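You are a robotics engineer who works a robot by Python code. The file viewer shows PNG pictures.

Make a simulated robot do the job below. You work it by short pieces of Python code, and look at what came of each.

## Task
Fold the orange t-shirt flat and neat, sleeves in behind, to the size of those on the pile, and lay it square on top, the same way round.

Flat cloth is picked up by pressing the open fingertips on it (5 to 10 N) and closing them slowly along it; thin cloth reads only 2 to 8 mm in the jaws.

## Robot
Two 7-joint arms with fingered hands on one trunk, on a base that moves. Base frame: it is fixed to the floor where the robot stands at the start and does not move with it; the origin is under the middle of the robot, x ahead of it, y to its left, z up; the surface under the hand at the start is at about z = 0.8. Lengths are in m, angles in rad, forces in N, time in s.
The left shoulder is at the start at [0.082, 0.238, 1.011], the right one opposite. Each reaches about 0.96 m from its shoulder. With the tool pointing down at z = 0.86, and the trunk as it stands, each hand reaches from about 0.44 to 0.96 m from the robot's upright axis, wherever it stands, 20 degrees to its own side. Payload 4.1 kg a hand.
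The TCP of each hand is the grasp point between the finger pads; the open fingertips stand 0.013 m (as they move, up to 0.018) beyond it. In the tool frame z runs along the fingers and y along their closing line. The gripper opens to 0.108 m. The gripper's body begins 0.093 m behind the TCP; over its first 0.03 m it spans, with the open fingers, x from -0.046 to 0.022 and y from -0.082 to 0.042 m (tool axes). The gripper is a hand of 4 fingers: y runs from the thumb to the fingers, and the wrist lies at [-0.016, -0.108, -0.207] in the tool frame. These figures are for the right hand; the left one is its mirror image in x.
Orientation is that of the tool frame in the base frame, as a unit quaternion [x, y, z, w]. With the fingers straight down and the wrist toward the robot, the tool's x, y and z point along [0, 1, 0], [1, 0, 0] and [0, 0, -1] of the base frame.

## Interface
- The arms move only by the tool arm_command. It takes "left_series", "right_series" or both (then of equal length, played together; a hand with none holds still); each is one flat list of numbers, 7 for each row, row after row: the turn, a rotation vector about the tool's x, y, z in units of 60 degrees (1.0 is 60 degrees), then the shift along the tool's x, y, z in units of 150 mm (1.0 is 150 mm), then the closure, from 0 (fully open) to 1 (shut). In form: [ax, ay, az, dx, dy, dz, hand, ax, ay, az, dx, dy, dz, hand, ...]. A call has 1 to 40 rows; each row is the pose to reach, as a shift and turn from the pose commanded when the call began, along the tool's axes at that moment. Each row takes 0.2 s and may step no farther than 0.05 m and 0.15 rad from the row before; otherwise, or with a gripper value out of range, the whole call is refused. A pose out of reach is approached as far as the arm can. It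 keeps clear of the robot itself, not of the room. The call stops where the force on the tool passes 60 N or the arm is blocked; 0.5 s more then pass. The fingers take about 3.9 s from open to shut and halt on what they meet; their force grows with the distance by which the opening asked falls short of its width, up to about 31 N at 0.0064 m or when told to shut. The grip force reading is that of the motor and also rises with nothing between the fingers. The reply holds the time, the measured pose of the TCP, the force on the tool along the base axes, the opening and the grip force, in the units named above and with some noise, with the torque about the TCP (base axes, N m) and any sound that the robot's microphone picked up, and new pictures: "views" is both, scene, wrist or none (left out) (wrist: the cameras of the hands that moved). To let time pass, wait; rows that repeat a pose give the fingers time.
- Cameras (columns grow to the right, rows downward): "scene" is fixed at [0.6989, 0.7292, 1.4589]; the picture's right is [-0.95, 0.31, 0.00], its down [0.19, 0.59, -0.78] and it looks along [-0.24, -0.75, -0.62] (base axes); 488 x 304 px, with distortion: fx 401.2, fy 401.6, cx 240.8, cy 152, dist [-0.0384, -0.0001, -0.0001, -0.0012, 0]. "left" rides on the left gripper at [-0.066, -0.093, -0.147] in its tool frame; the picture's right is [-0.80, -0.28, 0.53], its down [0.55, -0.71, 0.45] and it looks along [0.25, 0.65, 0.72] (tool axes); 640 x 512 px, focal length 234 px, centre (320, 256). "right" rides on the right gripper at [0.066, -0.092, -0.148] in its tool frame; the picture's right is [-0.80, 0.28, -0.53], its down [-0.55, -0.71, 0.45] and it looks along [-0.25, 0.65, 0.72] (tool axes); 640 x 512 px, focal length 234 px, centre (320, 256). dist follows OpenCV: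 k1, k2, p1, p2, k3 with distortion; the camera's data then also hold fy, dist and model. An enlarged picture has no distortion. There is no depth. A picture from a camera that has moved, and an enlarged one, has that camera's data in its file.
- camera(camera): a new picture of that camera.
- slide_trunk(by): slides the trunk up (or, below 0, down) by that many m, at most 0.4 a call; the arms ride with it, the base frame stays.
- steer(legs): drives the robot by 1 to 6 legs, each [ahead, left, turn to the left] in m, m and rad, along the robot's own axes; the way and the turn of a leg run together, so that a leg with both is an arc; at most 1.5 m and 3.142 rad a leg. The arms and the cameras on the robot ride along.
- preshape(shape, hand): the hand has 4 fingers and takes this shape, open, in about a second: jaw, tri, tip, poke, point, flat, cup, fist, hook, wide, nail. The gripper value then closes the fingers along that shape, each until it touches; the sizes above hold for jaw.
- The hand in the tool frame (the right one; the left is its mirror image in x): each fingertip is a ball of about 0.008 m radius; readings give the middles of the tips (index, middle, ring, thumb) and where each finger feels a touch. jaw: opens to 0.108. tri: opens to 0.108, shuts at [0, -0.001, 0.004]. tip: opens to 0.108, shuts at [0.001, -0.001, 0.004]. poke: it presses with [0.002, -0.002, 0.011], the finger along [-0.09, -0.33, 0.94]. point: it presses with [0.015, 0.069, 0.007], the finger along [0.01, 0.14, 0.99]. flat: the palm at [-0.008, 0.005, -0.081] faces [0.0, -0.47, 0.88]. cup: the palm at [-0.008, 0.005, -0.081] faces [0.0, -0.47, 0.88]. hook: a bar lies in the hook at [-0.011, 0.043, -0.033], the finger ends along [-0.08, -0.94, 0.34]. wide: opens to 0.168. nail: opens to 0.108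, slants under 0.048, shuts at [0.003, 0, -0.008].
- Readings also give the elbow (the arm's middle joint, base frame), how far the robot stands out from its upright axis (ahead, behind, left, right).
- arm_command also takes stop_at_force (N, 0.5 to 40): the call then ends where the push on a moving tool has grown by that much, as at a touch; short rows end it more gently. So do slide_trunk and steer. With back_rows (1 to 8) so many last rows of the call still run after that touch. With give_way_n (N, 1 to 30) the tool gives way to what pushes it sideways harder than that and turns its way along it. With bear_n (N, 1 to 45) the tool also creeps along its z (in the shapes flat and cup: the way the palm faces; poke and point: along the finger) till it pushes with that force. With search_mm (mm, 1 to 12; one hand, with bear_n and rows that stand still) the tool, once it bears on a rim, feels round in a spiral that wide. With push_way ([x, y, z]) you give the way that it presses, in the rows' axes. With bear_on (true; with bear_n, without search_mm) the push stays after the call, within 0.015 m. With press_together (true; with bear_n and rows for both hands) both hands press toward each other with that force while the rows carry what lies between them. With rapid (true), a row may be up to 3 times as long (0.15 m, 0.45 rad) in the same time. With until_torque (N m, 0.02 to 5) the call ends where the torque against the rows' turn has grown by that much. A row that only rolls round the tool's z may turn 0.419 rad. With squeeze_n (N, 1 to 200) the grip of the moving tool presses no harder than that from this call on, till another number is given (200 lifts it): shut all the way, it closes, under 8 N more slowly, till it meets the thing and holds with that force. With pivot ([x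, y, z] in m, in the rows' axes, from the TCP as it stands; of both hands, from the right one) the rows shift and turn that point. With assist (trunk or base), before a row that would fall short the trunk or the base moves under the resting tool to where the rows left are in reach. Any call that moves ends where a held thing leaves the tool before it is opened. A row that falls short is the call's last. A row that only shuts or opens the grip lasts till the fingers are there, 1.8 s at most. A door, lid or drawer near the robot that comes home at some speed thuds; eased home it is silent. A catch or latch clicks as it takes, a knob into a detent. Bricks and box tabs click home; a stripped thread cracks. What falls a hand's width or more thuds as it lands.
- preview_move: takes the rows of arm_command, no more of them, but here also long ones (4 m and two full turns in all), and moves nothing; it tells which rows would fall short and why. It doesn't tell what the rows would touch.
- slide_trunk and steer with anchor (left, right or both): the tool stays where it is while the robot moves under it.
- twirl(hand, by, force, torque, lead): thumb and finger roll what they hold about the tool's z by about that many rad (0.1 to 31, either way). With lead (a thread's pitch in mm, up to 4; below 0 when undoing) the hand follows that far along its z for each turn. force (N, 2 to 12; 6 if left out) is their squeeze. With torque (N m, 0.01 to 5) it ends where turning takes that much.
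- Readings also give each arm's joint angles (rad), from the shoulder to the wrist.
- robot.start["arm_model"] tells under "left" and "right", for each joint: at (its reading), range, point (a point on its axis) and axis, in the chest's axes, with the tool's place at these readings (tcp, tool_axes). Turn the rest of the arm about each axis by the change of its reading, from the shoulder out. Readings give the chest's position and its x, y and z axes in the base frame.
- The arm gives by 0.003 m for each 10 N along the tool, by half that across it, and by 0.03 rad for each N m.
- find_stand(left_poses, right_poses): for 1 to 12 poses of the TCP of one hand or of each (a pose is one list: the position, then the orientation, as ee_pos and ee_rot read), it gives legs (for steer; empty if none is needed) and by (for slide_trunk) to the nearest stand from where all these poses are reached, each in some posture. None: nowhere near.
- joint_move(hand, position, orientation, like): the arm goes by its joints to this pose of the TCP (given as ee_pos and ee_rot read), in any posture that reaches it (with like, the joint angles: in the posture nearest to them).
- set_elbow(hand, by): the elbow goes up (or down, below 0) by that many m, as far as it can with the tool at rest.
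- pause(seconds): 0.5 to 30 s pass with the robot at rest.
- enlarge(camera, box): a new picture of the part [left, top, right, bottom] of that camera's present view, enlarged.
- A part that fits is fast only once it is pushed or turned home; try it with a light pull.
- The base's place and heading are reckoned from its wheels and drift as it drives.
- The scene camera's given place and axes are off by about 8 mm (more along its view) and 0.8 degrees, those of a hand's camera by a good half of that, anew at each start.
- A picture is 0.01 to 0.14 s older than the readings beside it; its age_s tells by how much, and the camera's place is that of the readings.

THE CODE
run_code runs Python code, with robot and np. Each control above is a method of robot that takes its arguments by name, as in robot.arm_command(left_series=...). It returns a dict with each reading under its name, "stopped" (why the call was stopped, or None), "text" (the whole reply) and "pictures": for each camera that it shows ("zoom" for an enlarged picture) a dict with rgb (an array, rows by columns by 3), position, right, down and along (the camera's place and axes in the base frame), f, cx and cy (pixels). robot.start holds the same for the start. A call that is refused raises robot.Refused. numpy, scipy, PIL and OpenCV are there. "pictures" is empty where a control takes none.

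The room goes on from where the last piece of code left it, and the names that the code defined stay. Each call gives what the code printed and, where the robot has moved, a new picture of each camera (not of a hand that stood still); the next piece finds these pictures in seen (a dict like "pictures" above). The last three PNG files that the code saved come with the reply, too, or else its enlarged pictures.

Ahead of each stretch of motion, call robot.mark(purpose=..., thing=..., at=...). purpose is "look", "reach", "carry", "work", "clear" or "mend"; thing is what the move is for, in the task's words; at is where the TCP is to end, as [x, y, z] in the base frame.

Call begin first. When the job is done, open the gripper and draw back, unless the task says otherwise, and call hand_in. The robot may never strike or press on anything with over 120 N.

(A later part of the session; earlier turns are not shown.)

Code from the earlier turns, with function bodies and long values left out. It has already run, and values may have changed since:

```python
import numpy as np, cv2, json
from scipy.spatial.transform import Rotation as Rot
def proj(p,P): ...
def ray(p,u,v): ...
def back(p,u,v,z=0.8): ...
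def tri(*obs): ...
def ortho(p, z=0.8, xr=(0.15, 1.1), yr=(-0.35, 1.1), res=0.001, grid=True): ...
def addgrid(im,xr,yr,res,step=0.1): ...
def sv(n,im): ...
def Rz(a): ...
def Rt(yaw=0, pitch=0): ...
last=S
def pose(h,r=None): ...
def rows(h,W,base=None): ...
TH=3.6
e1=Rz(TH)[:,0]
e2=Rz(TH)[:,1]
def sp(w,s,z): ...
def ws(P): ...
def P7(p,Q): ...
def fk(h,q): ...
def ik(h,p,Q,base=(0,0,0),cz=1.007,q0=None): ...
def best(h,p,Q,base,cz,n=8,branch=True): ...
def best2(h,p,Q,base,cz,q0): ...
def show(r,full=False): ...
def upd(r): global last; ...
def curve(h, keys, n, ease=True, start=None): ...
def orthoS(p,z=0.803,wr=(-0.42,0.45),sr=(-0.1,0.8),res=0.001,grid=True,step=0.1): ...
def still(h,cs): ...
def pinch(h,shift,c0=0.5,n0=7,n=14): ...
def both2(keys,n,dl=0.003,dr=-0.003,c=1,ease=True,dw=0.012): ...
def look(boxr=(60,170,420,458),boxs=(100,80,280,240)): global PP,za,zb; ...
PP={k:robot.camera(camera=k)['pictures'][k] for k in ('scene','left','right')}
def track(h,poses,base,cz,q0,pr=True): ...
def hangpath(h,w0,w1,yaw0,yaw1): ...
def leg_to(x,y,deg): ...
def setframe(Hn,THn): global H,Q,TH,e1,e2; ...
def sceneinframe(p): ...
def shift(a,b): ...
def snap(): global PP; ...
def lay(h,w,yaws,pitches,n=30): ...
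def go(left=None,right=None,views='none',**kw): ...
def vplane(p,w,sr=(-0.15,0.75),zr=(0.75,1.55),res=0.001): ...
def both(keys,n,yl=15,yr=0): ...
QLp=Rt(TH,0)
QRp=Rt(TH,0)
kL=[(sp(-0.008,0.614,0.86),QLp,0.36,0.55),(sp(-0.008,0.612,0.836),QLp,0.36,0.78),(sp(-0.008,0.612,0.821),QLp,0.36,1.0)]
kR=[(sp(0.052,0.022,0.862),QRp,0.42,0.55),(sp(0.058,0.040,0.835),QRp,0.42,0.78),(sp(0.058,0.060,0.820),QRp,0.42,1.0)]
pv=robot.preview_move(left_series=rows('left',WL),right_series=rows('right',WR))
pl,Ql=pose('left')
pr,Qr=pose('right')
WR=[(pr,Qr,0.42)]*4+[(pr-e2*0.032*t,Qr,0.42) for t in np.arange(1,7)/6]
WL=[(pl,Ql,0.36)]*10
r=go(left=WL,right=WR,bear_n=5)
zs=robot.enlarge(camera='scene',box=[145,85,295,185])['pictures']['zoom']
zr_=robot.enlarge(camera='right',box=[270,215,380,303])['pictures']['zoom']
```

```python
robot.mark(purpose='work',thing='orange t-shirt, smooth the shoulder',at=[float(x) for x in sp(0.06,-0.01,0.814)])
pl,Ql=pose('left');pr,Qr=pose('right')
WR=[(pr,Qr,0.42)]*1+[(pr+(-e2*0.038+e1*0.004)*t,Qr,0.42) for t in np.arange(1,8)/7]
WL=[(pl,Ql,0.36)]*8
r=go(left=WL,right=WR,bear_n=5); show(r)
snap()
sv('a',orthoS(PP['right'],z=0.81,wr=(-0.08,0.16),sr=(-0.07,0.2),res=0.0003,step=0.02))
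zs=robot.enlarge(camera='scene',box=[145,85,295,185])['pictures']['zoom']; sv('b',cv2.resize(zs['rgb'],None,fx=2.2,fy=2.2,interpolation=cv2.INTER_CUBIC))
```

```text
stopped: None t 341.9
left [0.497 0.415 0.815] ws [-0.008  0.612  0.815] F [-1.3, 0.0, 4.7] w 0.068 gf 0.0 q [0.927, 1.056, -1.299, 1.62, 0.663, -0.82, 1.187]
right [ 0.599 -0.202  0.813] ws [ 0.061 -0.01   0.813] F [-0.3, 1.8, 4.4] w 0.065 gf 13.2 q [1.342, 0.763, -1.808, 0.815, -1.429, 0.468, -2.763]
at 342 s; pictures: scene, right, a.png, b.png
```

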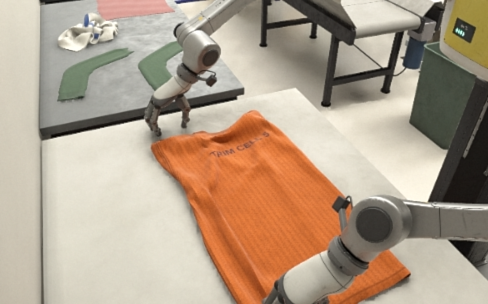

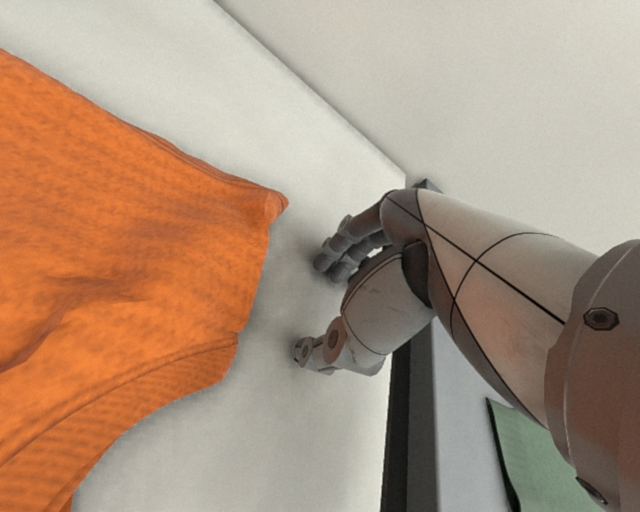

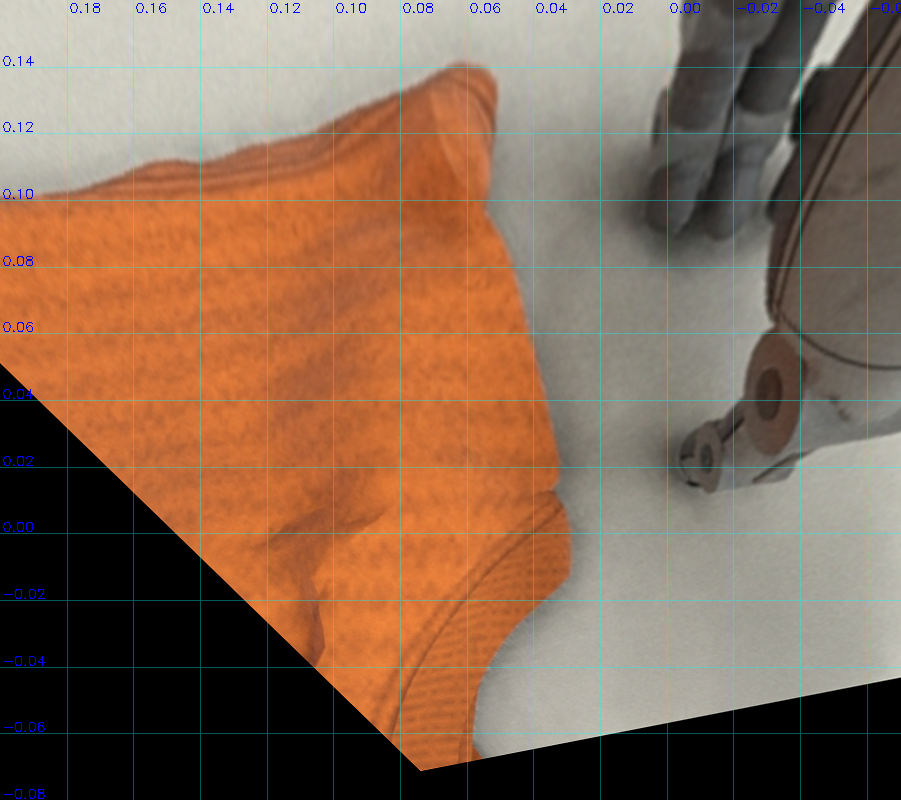

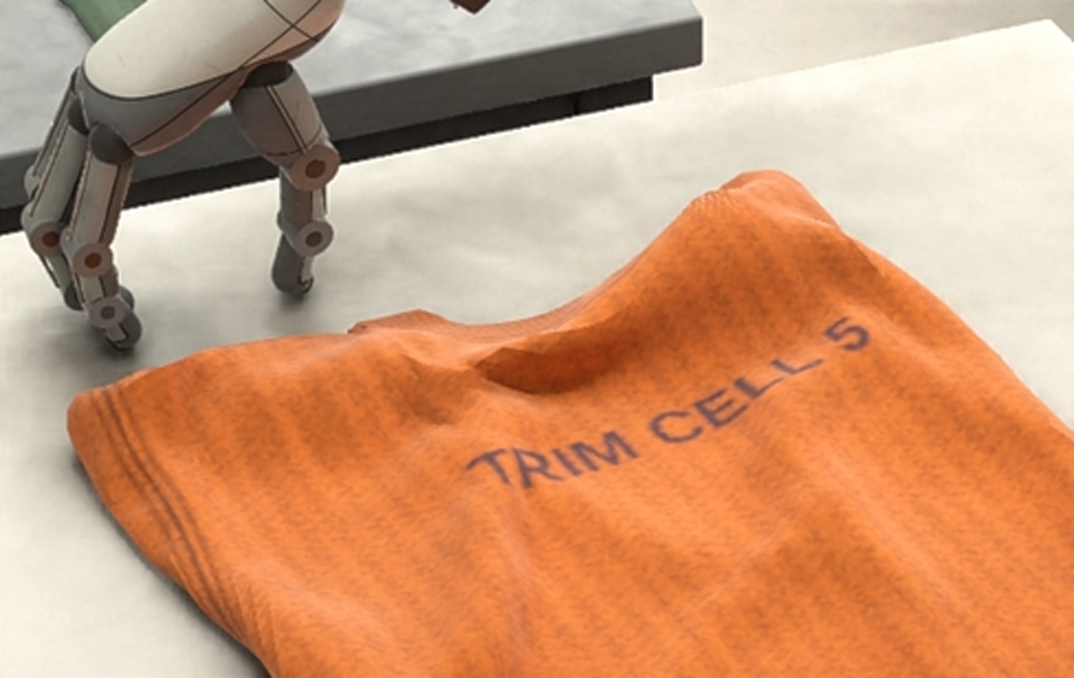

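```python
ps=robot.start['pictures']; print(ps.keys())
sv('a',ortho(ps['scene'],0.803,(0.15,0.95),(-0.3,0.6),0.001))
sv('b',orthoS(PP['scene'],z=0.806,wr=(-0.35,0.2),sr=(-0.1,0.75),res=0.001,step=0.1))
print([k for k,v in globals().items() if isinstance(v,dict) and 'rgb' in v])
```

```text
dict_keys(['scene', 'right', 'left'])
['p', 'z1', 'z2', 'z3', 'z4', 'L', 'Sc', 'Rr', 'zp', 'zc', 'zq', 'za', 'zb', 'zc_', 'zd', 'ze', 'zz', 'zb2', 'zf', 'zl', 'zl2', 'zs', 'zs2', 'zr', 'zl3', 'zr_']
at 342 s; pictures: a.png, b.png
```

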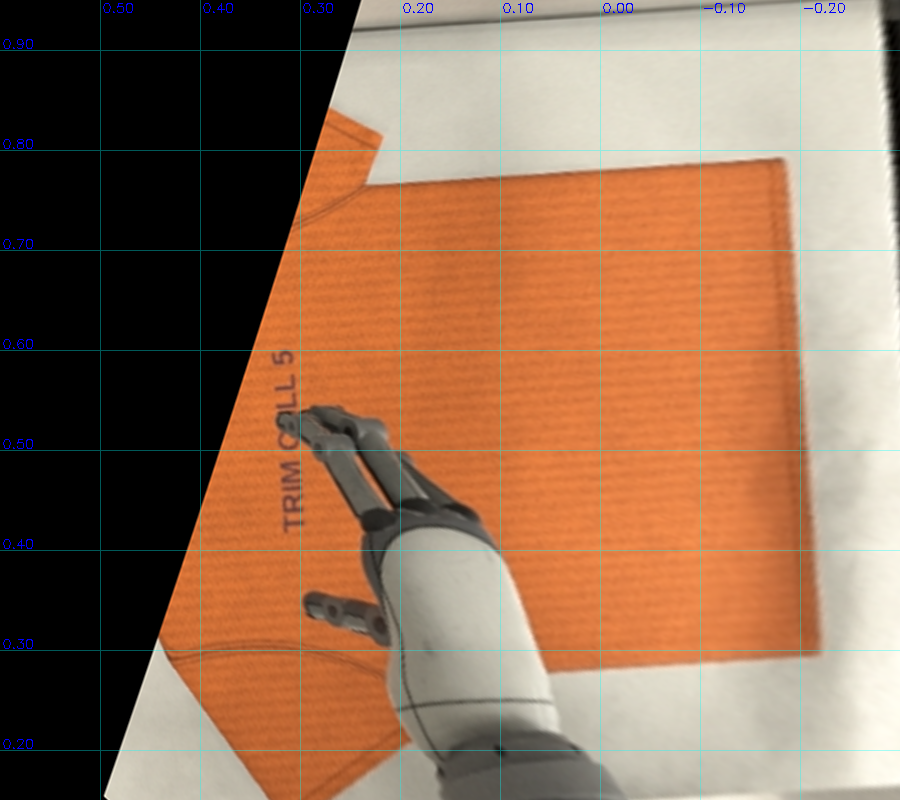

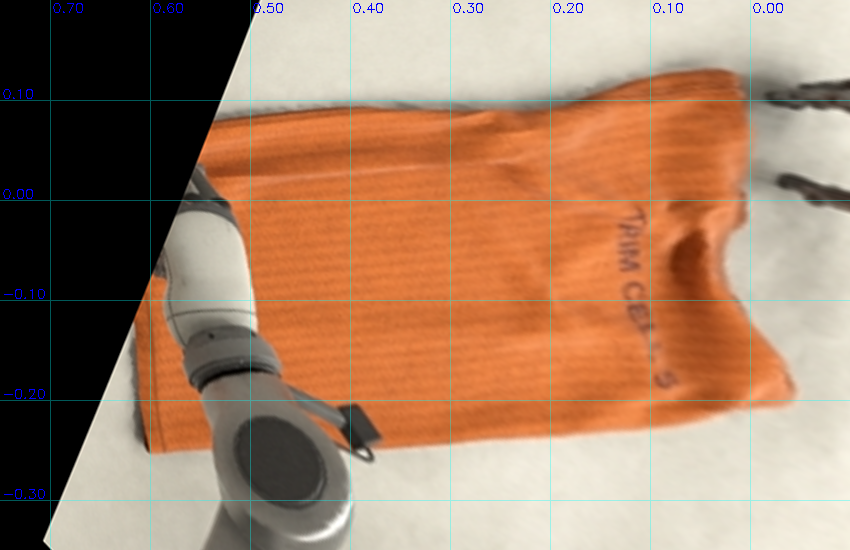

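```python
Qs=Rt(TH-72,0)
kR=[(sp(0.057,0.0,0.85),Rt(TH-8,0),0.5,0.2),(sp(0.042,0.085,0.868),Rt(TH-56,0),0.56,0.68),(sp(0.038,0.108,0.821),Qs,0.58,1.0)]
WR=curve('right',kR,13)
pv=robot.preview_move(right_series=rows('right',WR)); print(pv['text'][:900])
np.set_printoptions(precision=2)
track('right',[(k[0],k[1]) for k in kR]+[(sp(0.03,0.12,0.9),Qs),(sp(0.025,0.17,0.82),Qs),(sp(0.045,0.07,0.814),Qs)],(-0.229,0.0645,0.5),1.2,last['right_joint angles'])
np.set_printoptions(precision=3)
```

```text
every row is in reach
right fingertips at the last pose, as now bent (base frame): [[0.591, -0.117, 0.815], [0.573, -0.123, 0.815], [0.559, -0.132, 0.819], [0.552, -0.052, 0.816]]
   r [ 0.06 -0.    0.85] [ 1.48  0.78 -1.91  0.93 -1.58  0.56 -2.39] err 0.0 el [ 0.22 -0.32  1.22]
   r [0.04 0.08 0.87] [ 1.63  0.44 -2.06  0.8  -1.61  1.13 -1.42] err 0.0 el [ 0.25 -0.19  1.24]
   r [0.04 0.11 0.82] [ 1.51  0.25 -2.05  0.45 -1.55  1.29 -1.32] err 0.0 el [ 0.25 -0.13  1.17]
   r [0.03 0.12 0.9 ] [ 1.66  0.34 -2.03  0.67 -1.53  1.37 -1.26] err 0.0 el [ 0.25 -0.15  1.24]
   r [0.03 0.17 0.82] [ 1.53  0.14 -2.04  0.41 -1.54  1.34 -1.28] err 0.0 el [ 0.24 -0.09  1.16]
   r [0.04 0.07 0.81] [ 1.49  0.29 -2.05  0.43 -1.56  1.25 -1.37] err 0.0 el [ 0.25 -0.15  1.16]
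at 342 s; pictures: scene
```

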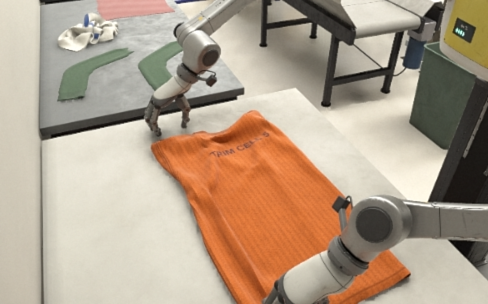

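```python
robot.mark(purpose='mend',thing='turned-under shoulder seam of the orange t-shirt',at=[float(x) for x in sp(0.038,0.112,0.814)])
kR[-1]=(sp(0.038,0.112,0.821),Qs,0.58,1.0)
WR=curve('right',kR,13)
r=go(right=WR); show(r)
r=go(left=pinch('left',np.zeros(3),c0=0.36,n0=5,n=14),right=pinch('right',np.zeros(3),c0=0.58,n0=5,n=14),bear_n=7); show(r)
zs=robot.enlarge(camera='scene',box=[145,85,295,185])['pictures']['zoom']; sv('b',cv2.resize(zs['rgb'],None,fx=2.2,fy=2.2,interpolation=cv2.INTER_CUBIC))
```

```text
Traceback (most recent call last):
  File "code110", line 4, in <module>
    r=go(right=WR); show(r)
  File "code71", line 6, in go
    r=upd(robot.arm_command(views=views,**a,**kw))
          ~~~~~~~~~~~~~~~~~^^^^^^^^^^^^^^^^^^^^^^
Refused: row 5 steps farther than a row can; nothing moved
at 342 s; pictures: scene
```

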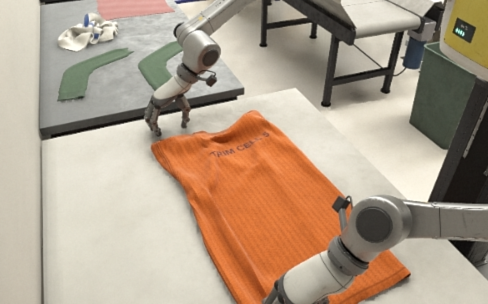

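```python
def steps(h,W):
    p,Qq=pose(h); mp=mr=0
    for a,B,c in W:
        mp=max(mp,np.linalg.norm(a-p)); mr=max(mr,Rot.from_matrix(Qq.T@B).magnitude()); p,Qq=a,B
    return round(mp,3),round(mr,3)
WR=curve('right',kR,16); print(steps('right',WR))
r=go(right=WR); show(r)
r=go(left=pinch('left',np.zeros(3),c0=0.36,n0=5,n=14),right=pinch('right',np.zeros(3),c0=0.58,n0=5,n=14),bear_n=7); show(r)
zs=robot.enlarge(camera='scene',box=[145,85,295,185])['pictures']['zoom']; sv('b',cv2.resize(zs['rgb'],None,fx=2.2,fy=2.2,interpolation=cv2.INTER_CUBIC))
```

```text
(np.float64(0.018), 0.136)
stopped: None t 346.9
left [0.497 0.415 0.815] ws [-0.008  0.612  0.815] F [-0.7, -1.6, 4.6] w 0.0683 gf 0.2 q [0.925, 1.056, -1.297, 1.621, 0.661, -0.82, 1.189]
right [ 0.57  -0.082  0.82 ] ws [0.039 0.111 0.82 ] F [1.1, -0.4, 2.5] w 0.0442 gf 0.1 q [1.501, 0.239, -2.023, 0.426, -1.571, 1.288, -1.339]
stopped: None t 355.6
left [0.498 0.415 0.814] ws [-0.007  0.612  0.814] F [-0.7, -0.7, 7.1] w 0.0109 gf 21.8 q [0.925, 1.051, -1.295, 1.613, 0.665, -0.82, 1.183]
right [ 0.571 -0.082  0.817] ws [0.04  0.111 0.817] F [0.9, -0.6, 6.4] w 0.0053 gf 22.1 q [1.491, 0.227, -2.025, 0.401, -1.576, 1.283, -1.344]
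at 356 s; pictures: scene, right, left, b.png
```

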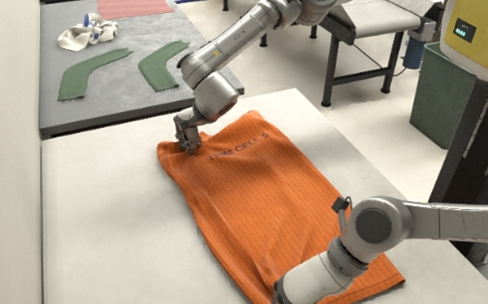

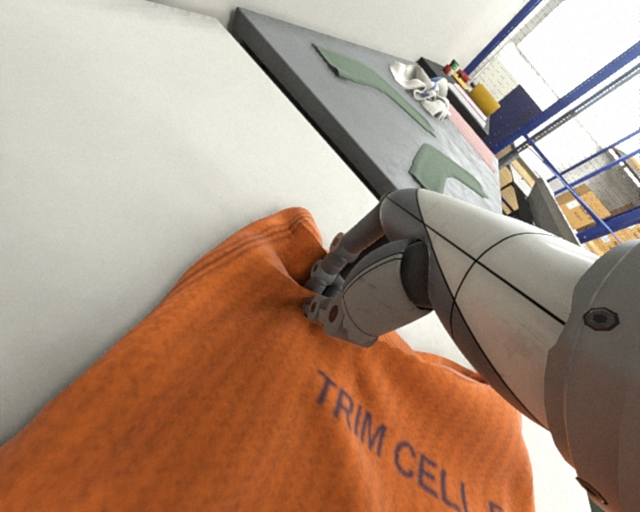

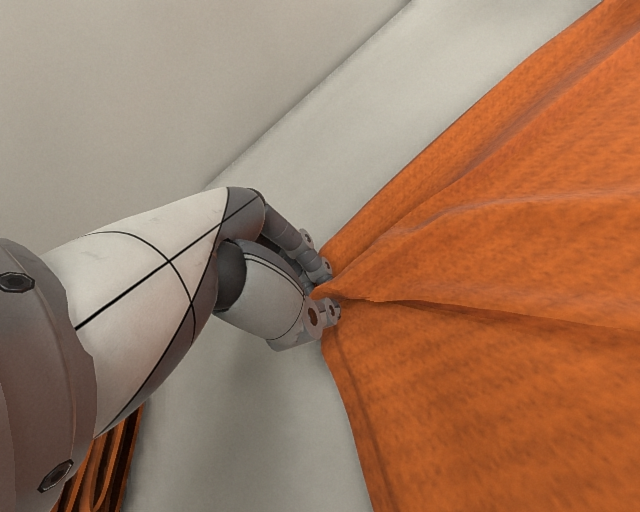

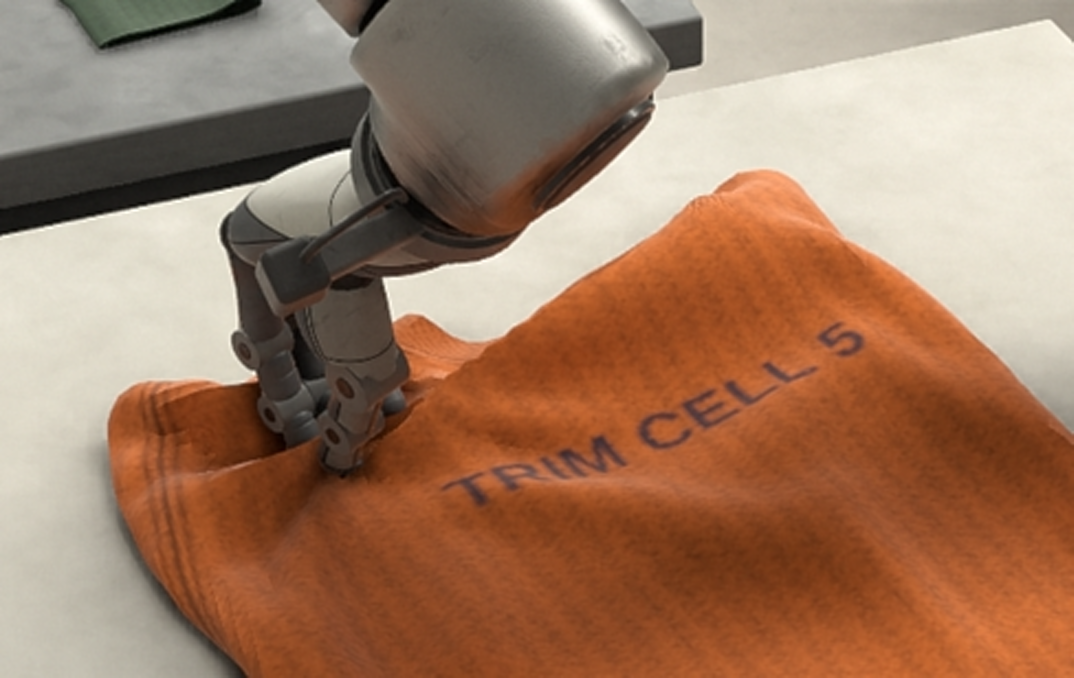

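```python
show(last)
pr,Qr=pose('right')
WR=curve('right',[(sp(0.033,0.122,0.905),Qs,1,1.0)],7); print(steps('right',WR))
r=go(right=WR); show(r)
zs=robot.enlarge(camera='scene',box=[135,60,305,185])['pictures']['zoom']; sv('b',cv2.resize(zs['rgb'],None,fx=2.2,fy=2.2,interpolation=cv2.INTER_CUBIC))
zr_=robot.enlarge(camera='right',box=[170,170,500,434])['pictures']['zoom']; sv('a',cv2.resize(zr_['rgb'],None,fx=1.5,fy=1.5,interpolation=cv2.INTER_CUBIC))
```

```text
stopped: None t 355.6
left [0.498 0.415 0.814] ws [-0.007  0.612  0.814] F [-0.7, -0.7, 7.1] w 0.0109 gf 21.8 q [0.925, 1.051, -1.295, 1.613, 0.665, -0.82, 1.183]
right [ 0.571 -0.082  0.817] ws [0.04  0.111 0.817] F [0.9, -0.6, 6.4] w 0.0053 gf 22.1 q [1.491, 0.227, -2.025, 0.401, -1.576, 1.283, -1.344]
(np.float64(0.016), 0.001)
stopped: None t 357.5
left [0.498 0.415 0.814] ws [-0.007  0.612  0.814] F [-0.3, -0.7, 7.2] w 0.0109 gf 21.9 q [0.923, 1.052, -1.295, 1.614, 0.663, -0.82, 1.185]
right [ 0.562 -0.071  0.902] ws [0.032 0.122 0.902] F [0.0, -0.2, -0.7] w 0.0 gf 21.9 q [1.655, 0.349, -2.002, 0.656, -1.56, 1.375, -1.269]
at 358 s; pictures: scene, right, b.png, a.png
```

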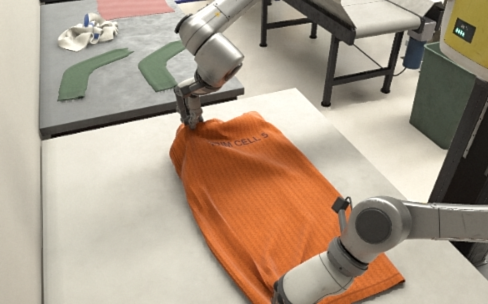

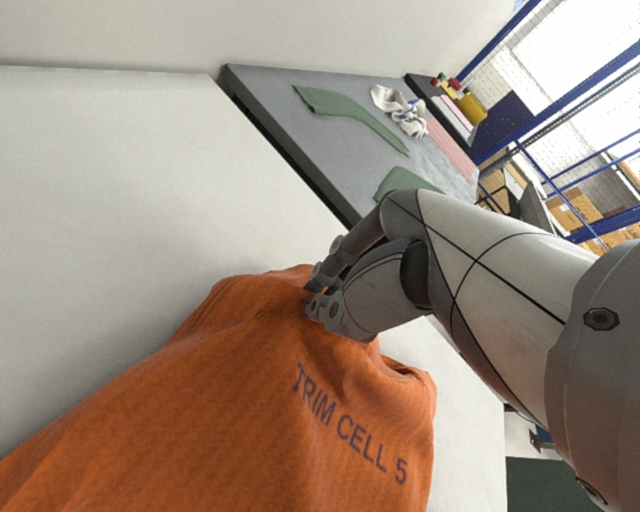

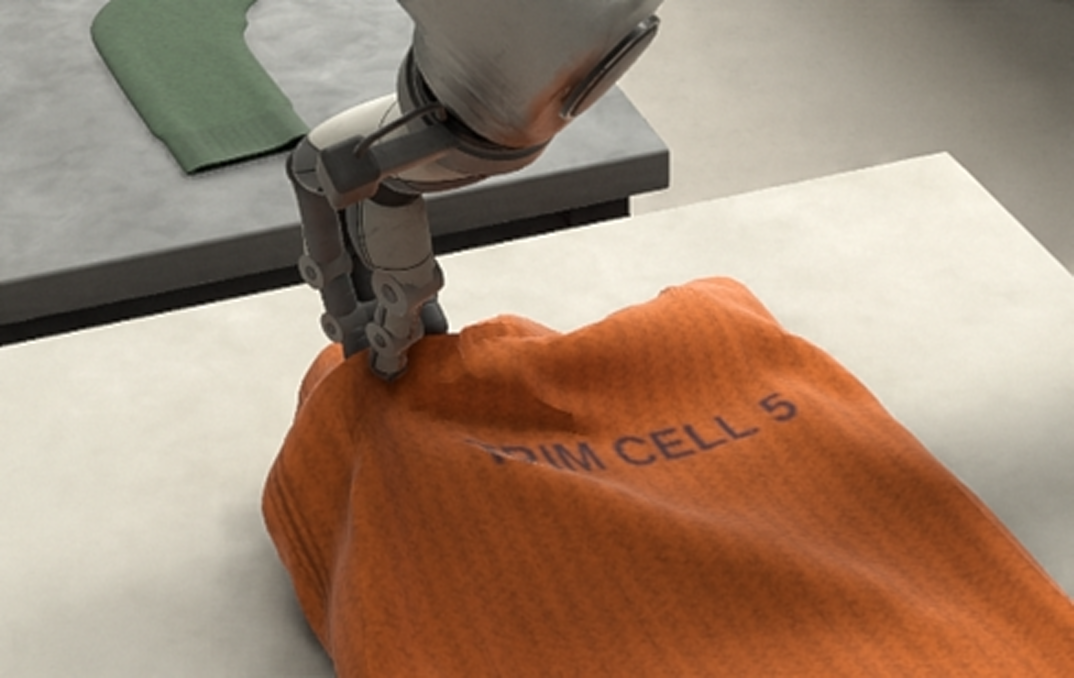

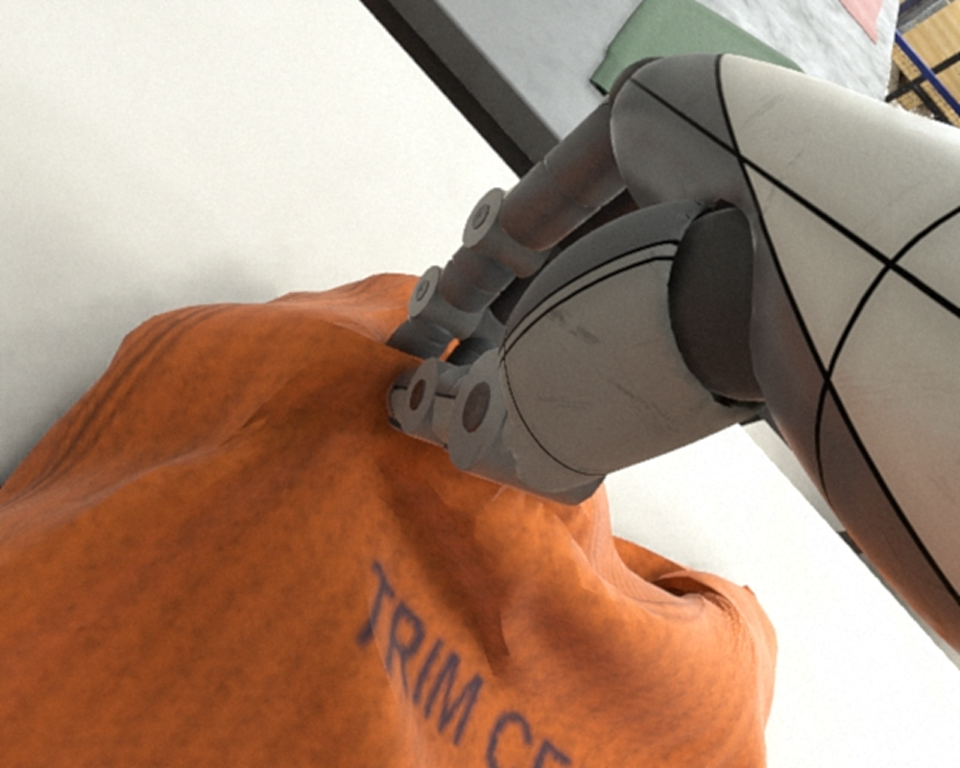

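```python
dy=Qs[:,1]
WR=curve('right',[(sp(0.025,0.146,0.865),Qs,1,0.5),(sp(0.022,0.158,0.821),Qs,1,1.0)],7)
r=go(right=WR); show(r)
pr,Qr=pose('right')
WR=[(pr,Qr,1.0)]*2+[(pr+dy*0.05*t,Qr,1.0) for t in np.arange(1,7)/6]+[(pr+dy*(0.05+0.022*t),Qr,1-0.42*t) for t in np.arange(1,9)/8]+[(pr+dy*0.072,Qr,0.58)]
r=go(right=WR,bear_n=4); show(r)
zs=robot.enlarge(camera='scene',box=[135,60,305,185])['pictures']['zoom']; sv('b',cv2.resize(zs['rgb'],None,fx=2.2,fy=2.2,interpolation=cv2.INTER_CUBIC))
zr_=robot.enlarge(camera='right',box=[170,170,500,434])['pictures']['zoom']; sv('a',cv2.resize(zr_['rgb'],None,fx=1.5,fy=1.5,interpolation=cv2.INTER_CUBIC))
```

```text
stopped: None t 360.0
left [0.497 0.415 0.814] ws [-0.008  0.612  0.814] F [0.3, -0.6, 6.8] w 0.0109 gf 22.3 q [0.923, 1.051, -1.295, 1.614, 0.663, -0.82, 1.185]
right [ 0.551 -0.036  0.823] ws [0.022 0.158 0.823] F [0.5, -1.0, 6.4] w 0.0 gf 22.2 q [1.534, 0.201, -2.014, 0.497, -1.588, 1.326, -1.232]
stopped: None t 363.9
left [0.498 0.415 0.814] ws [-0.007  0.612  0.814] F [-0.3, -0.7, 7.2] w 0.0109 gf 21.8 q [0.923, 1.052, -1.295, 1.614, 0.663, -0.82, 1.185]
right [ 0.577 -0.103  0.821] ws [0.045 0.09  0.821] F [0.4, 0.8, 1.1] w 0.047 gf 18.6 q [1.492, 0.276, -2.009, 0.436, -1.593, 1.264, -1.347]
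at 364 s; pictures: scene, right, b.png, a.png
```

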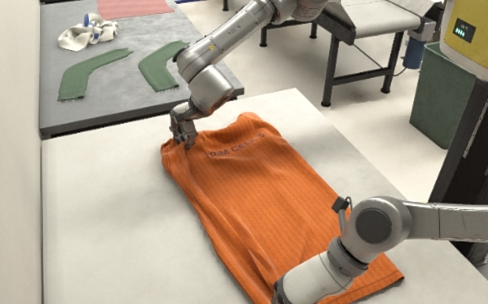

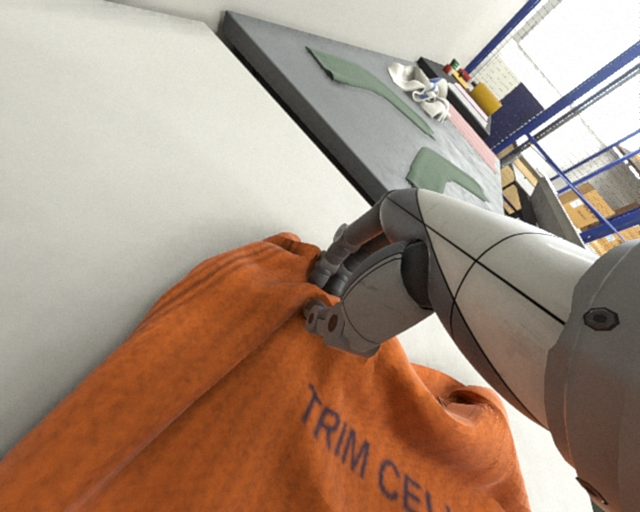

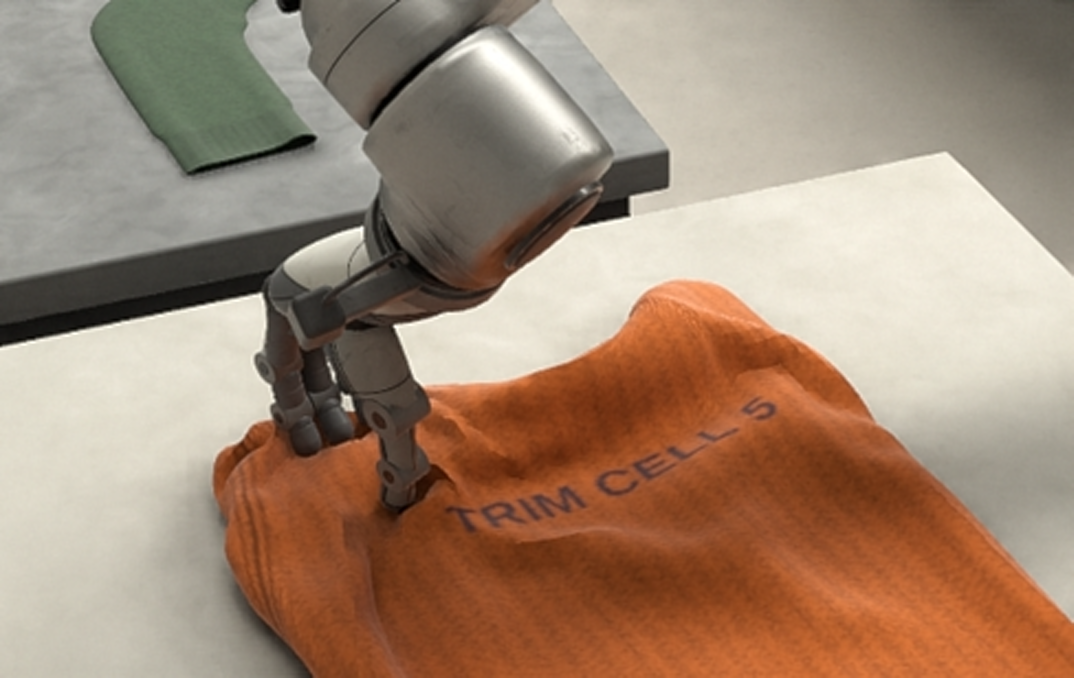

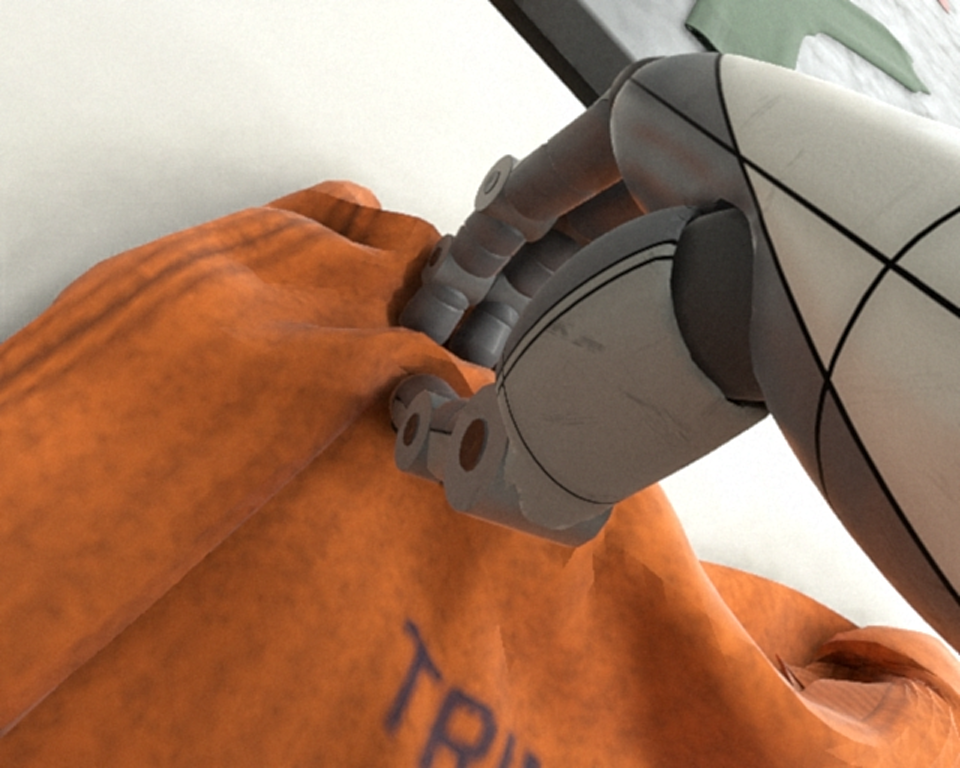

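```python
robot.mark(purpose='reach',thing='orange t-shirt, second fold line at the shoulder',at=[float(x) for x in sp(0.03,0.0,0.90)])
kR=[(sp(0.044,0.088,0.86),Rt(TH-68,0),0.5,0.2),(sp(0.025,0.03,0.905),Rt(TH-22,0),0.45,0.7),(sp(0.01,-0.015,0.915),Rt(TH,0),0.42,1.0)]
WR=curve('right',kR,15); print(steps('right',WR))
r=go(right=WR); show(r)
snap()
sv('a',orthoS(PP['right'],z=0.81,wr=(-0.2,0.16),sr=(-0.07,0.25),res=0.0004,step=0.02))
zs=robot.enlarge(camera='scene',box=[135,70,305,195])['pictures']['zoom']; sv('b',cv2.resize(zs['rgb'],None,fx=2.2,fy=2.2,interpolation=cv2.INTER_CUBIC))
zr_=robot.enlarge(camera='right',box=[30,190,350,512])['pictures']['zoom']; sv('c',cv2.resize(zr_['rgb'],None,fx=1.6,fy=1.6,interpolation=cv2.INTER_CUBIC))
```

```text
(np.float64(0.015), 0.134)
stopped: None t 368.7
left [0.498 0.415 0.814] ws [-0.007  0.611  0.814] F [-0.4, 0.7, 7.2] w 0.0109 gf 22.1 q [0.923, 1.052, -1.295, 1.613, 0.665, -0.82, 1.183]
right [ 0.547 -0.209  0.916] ws [ 0.01  -0.015  0.916] F [0.6, 0.1, 0.4] w 0.0622 gf 0.0 q [1.58, 0.991, -1.913, 1.222, -1.583, 0.555, -2.48]
at 369 s; pictures: scene, right, a.png, b.png, c.png
```

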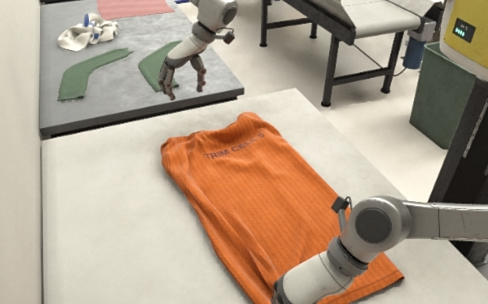

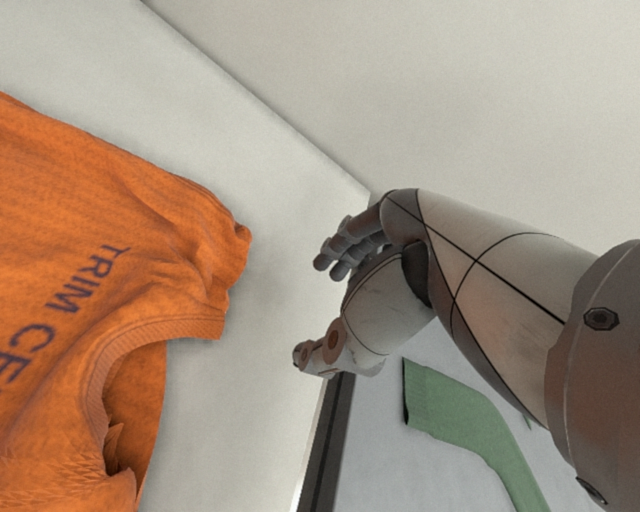

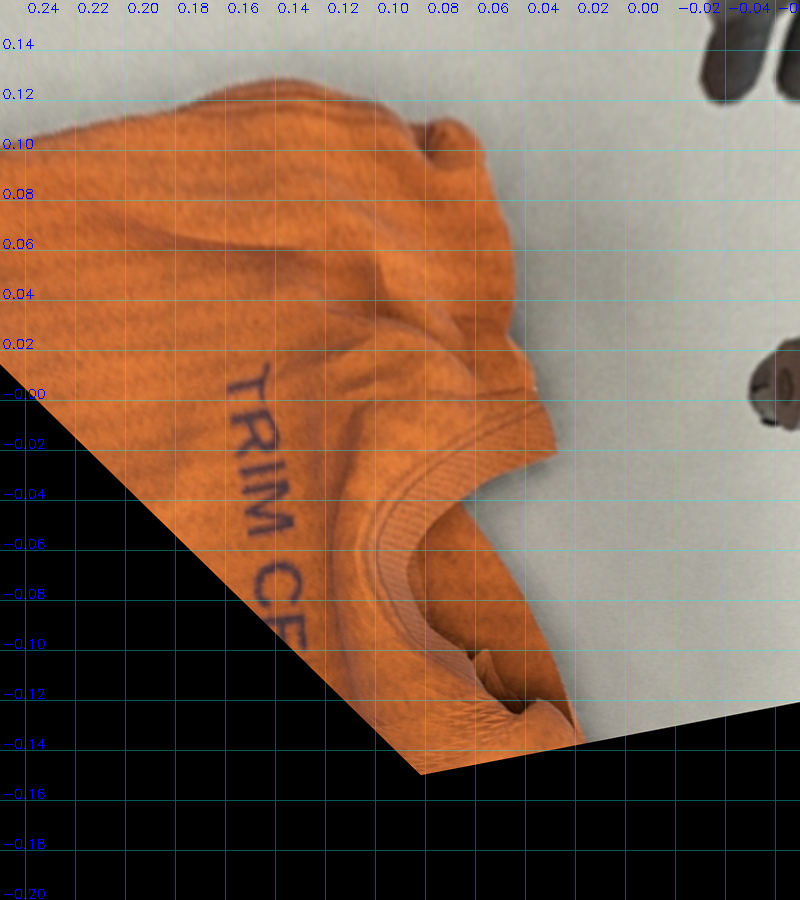

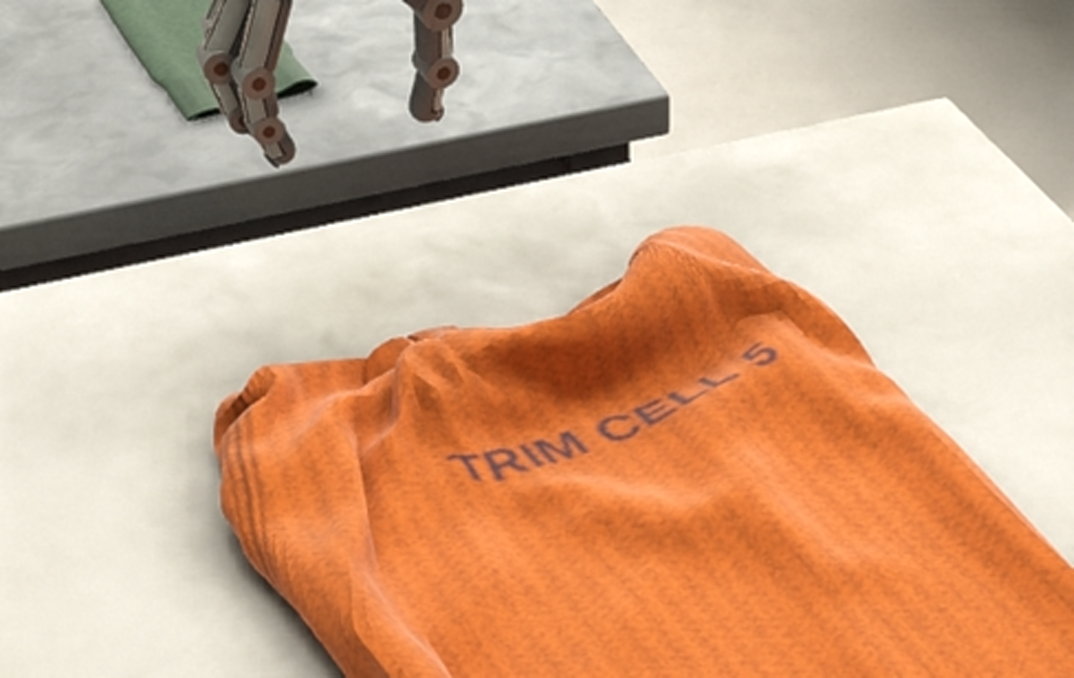

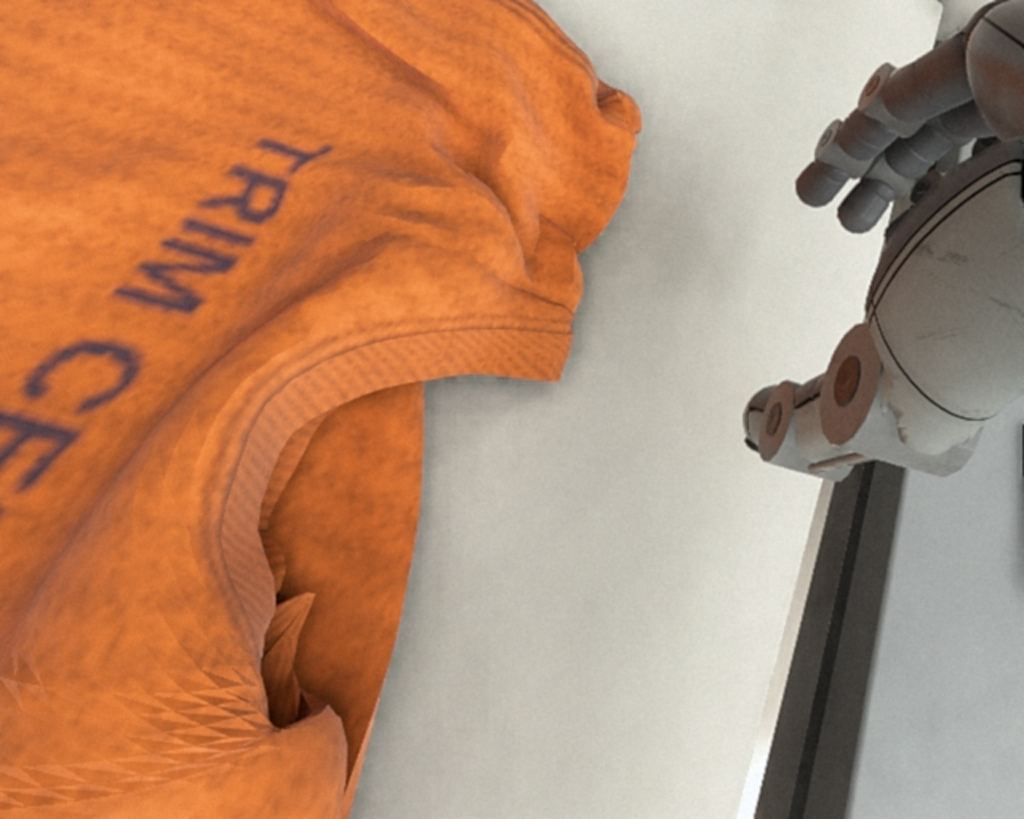

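```python
robot.mark(purpose='reach',thing='orange t-shirt, second fold line at the shoulder',at=[float(x) for x in sp(0.043,0.063,0.814)])
Qp=Rt(TH+6,0)
kR=[(sp(0.04,0.056,0.862),Qp,0.46,0.6),(sp(0.043,0.063,0.821),Qp,0.46,1.0)]
WR=curve('right',kR,8); print(steps('right',WR))
r=go(right=WR); show(r)
zr_=robot.enlarge(camera='right',box=[170,200,430,408])['pictures']['zoom']; sv('a',zr_['rgb'])
r=go(right=pinch('right',np.zeros(3),c0=0.46,n0=6,n=14),bear_n=7); show(r)
zr_=robot.enlarge(camera='right',box=[170,200,430,408])['pictures']['zoom']; sv('b',zr_['rgb'])
zs=robot.enlarge(camera='scene',box=[135,70,305,195])['pictures']['zoom']; sv('c',cv2.resize(zs['rgb'],None,fx=2.2,fy=2.2,interpolation=cv2.INTER_CUBIC))
```

```text
(np.float64(0.024), 0.027)
stopped: None t 370.8
left [0.498 0.415 0.814] ws [-0.007  0.612  0.814] F [-0.7, 0.7, 7.4] w 0.0109 gf 22.2 q [0.922, 1.051, -1.295, 1.611, 0.661, -0.819, 1.185]
right [ 0.577 -0.129  0.821] ws [0.043 0.063 0.821] F [-0.8, 0.1, 1.9] w 0.0582 gf 0.0 q [1.426, 0.726, -1.878, 0.953, -1.522, 0.454, -2.613]
stopped: None t 377.4
left [0.497 0.415 0.814] ws [-0.008  0.612  0.814] F [-0.2, 0.7, 7.1] w 0.0109 gf 21.9 q [0.922, 1.049, -1.295, 1.609, 0.663, -0.817, 1.183]
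right [ 0.578 -0.129  0.816] ws [0.045 0.064 0.816] F [1.7, -1.0, 8.0] w 0.0109 gf 21.7 q [1.414, 0.717, -1.876, 0.939, -1.527, 0.438, -2.613]
at 377 s; pictures: scene, right, a.png, b.png, c.png
```

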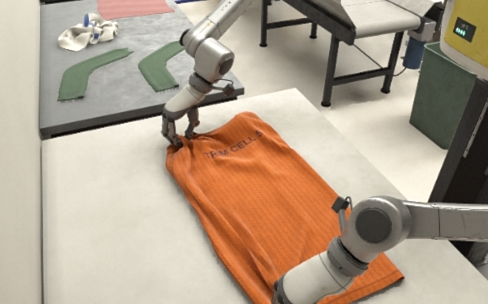

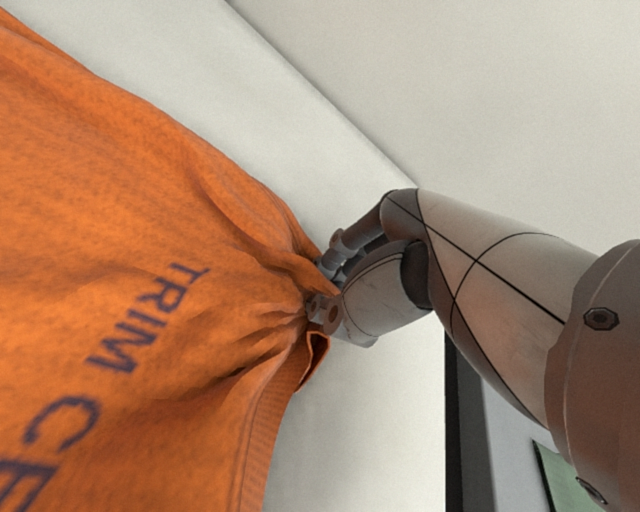

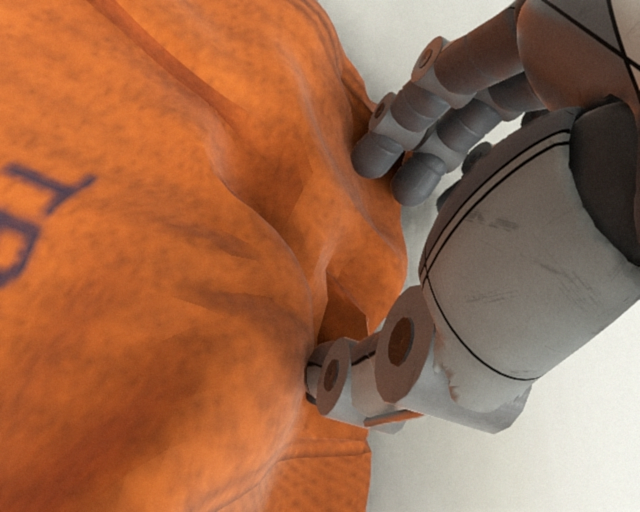

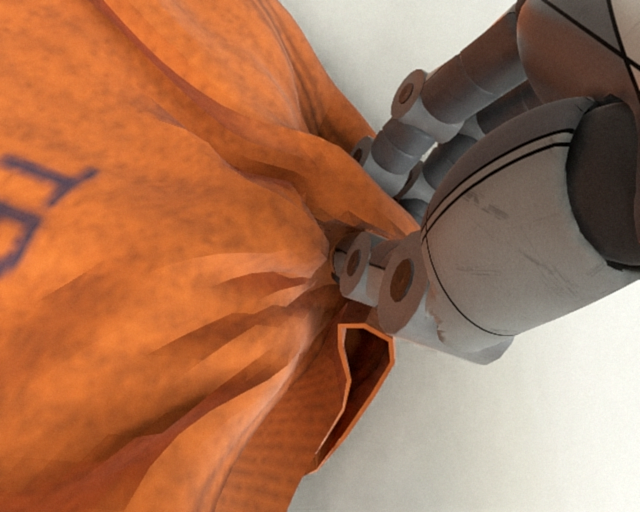

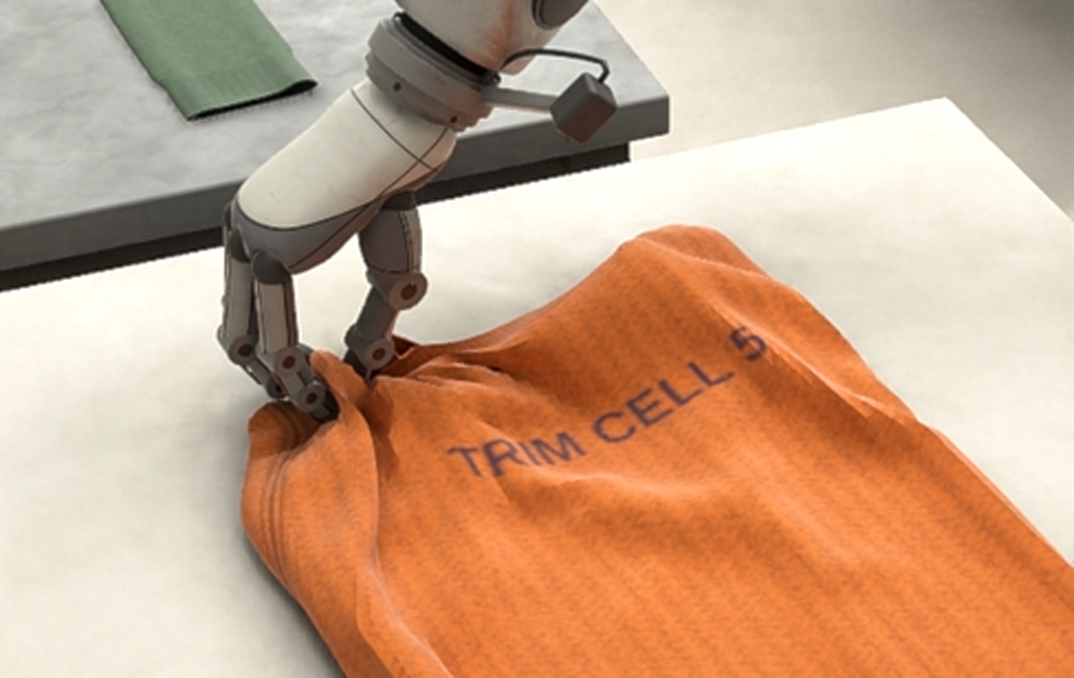

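```python
robot.mark(purpose='work',thing='orange t-shirt, fold the second side and sleeve in behind',at=[float(x) for x in sp(-0.2,0.32,1.08)])
WL=curve('left',[(sp(-0.009,0.612,0.84),Rt(TH,0),1,0.35),(sp(-0.03,0.614,0.905),Rt(TH,0),1,1.0)],8)
WR=curve('right',[(sp(0.043,0.052,0.84),Qp,1,0.35),(sp(0.02,0.028,0.905),Rt(TH+3,0),1,1.0)],8)
r=go(left=WL,right=WR); show(r)
zs=robot.enlarge(camera='scene',box=[135,50,435,304])['pictures']['zoom']; sv('c',cv2.resize(zs['rgb'],None,fx=2.2,fy=2.2,interpolation=cv2.INTER_CUBIC))
```

```text
stopped: None t 379.6
left [0.475 0.417 0.901] ws [-0.03   0.614  0.901] F [-0.3, 0.0, 0.0] w 0.0081 gf 22.3 q [1.0, 1.19, -1.241, 1.82, 0.794, -0.956, 1.159]
right [ 0.555 -0.165  0.9  ] ws [0.019 0.029 0.9  ] F [0.0, 1.6, -0.6] w 0.0078 gf 22.4 q [1.562, 0.906, -1.897, 1.182, -1.587, 0.541, -2.487]
at 380 s; pictures: scene, right, left, c.png
```

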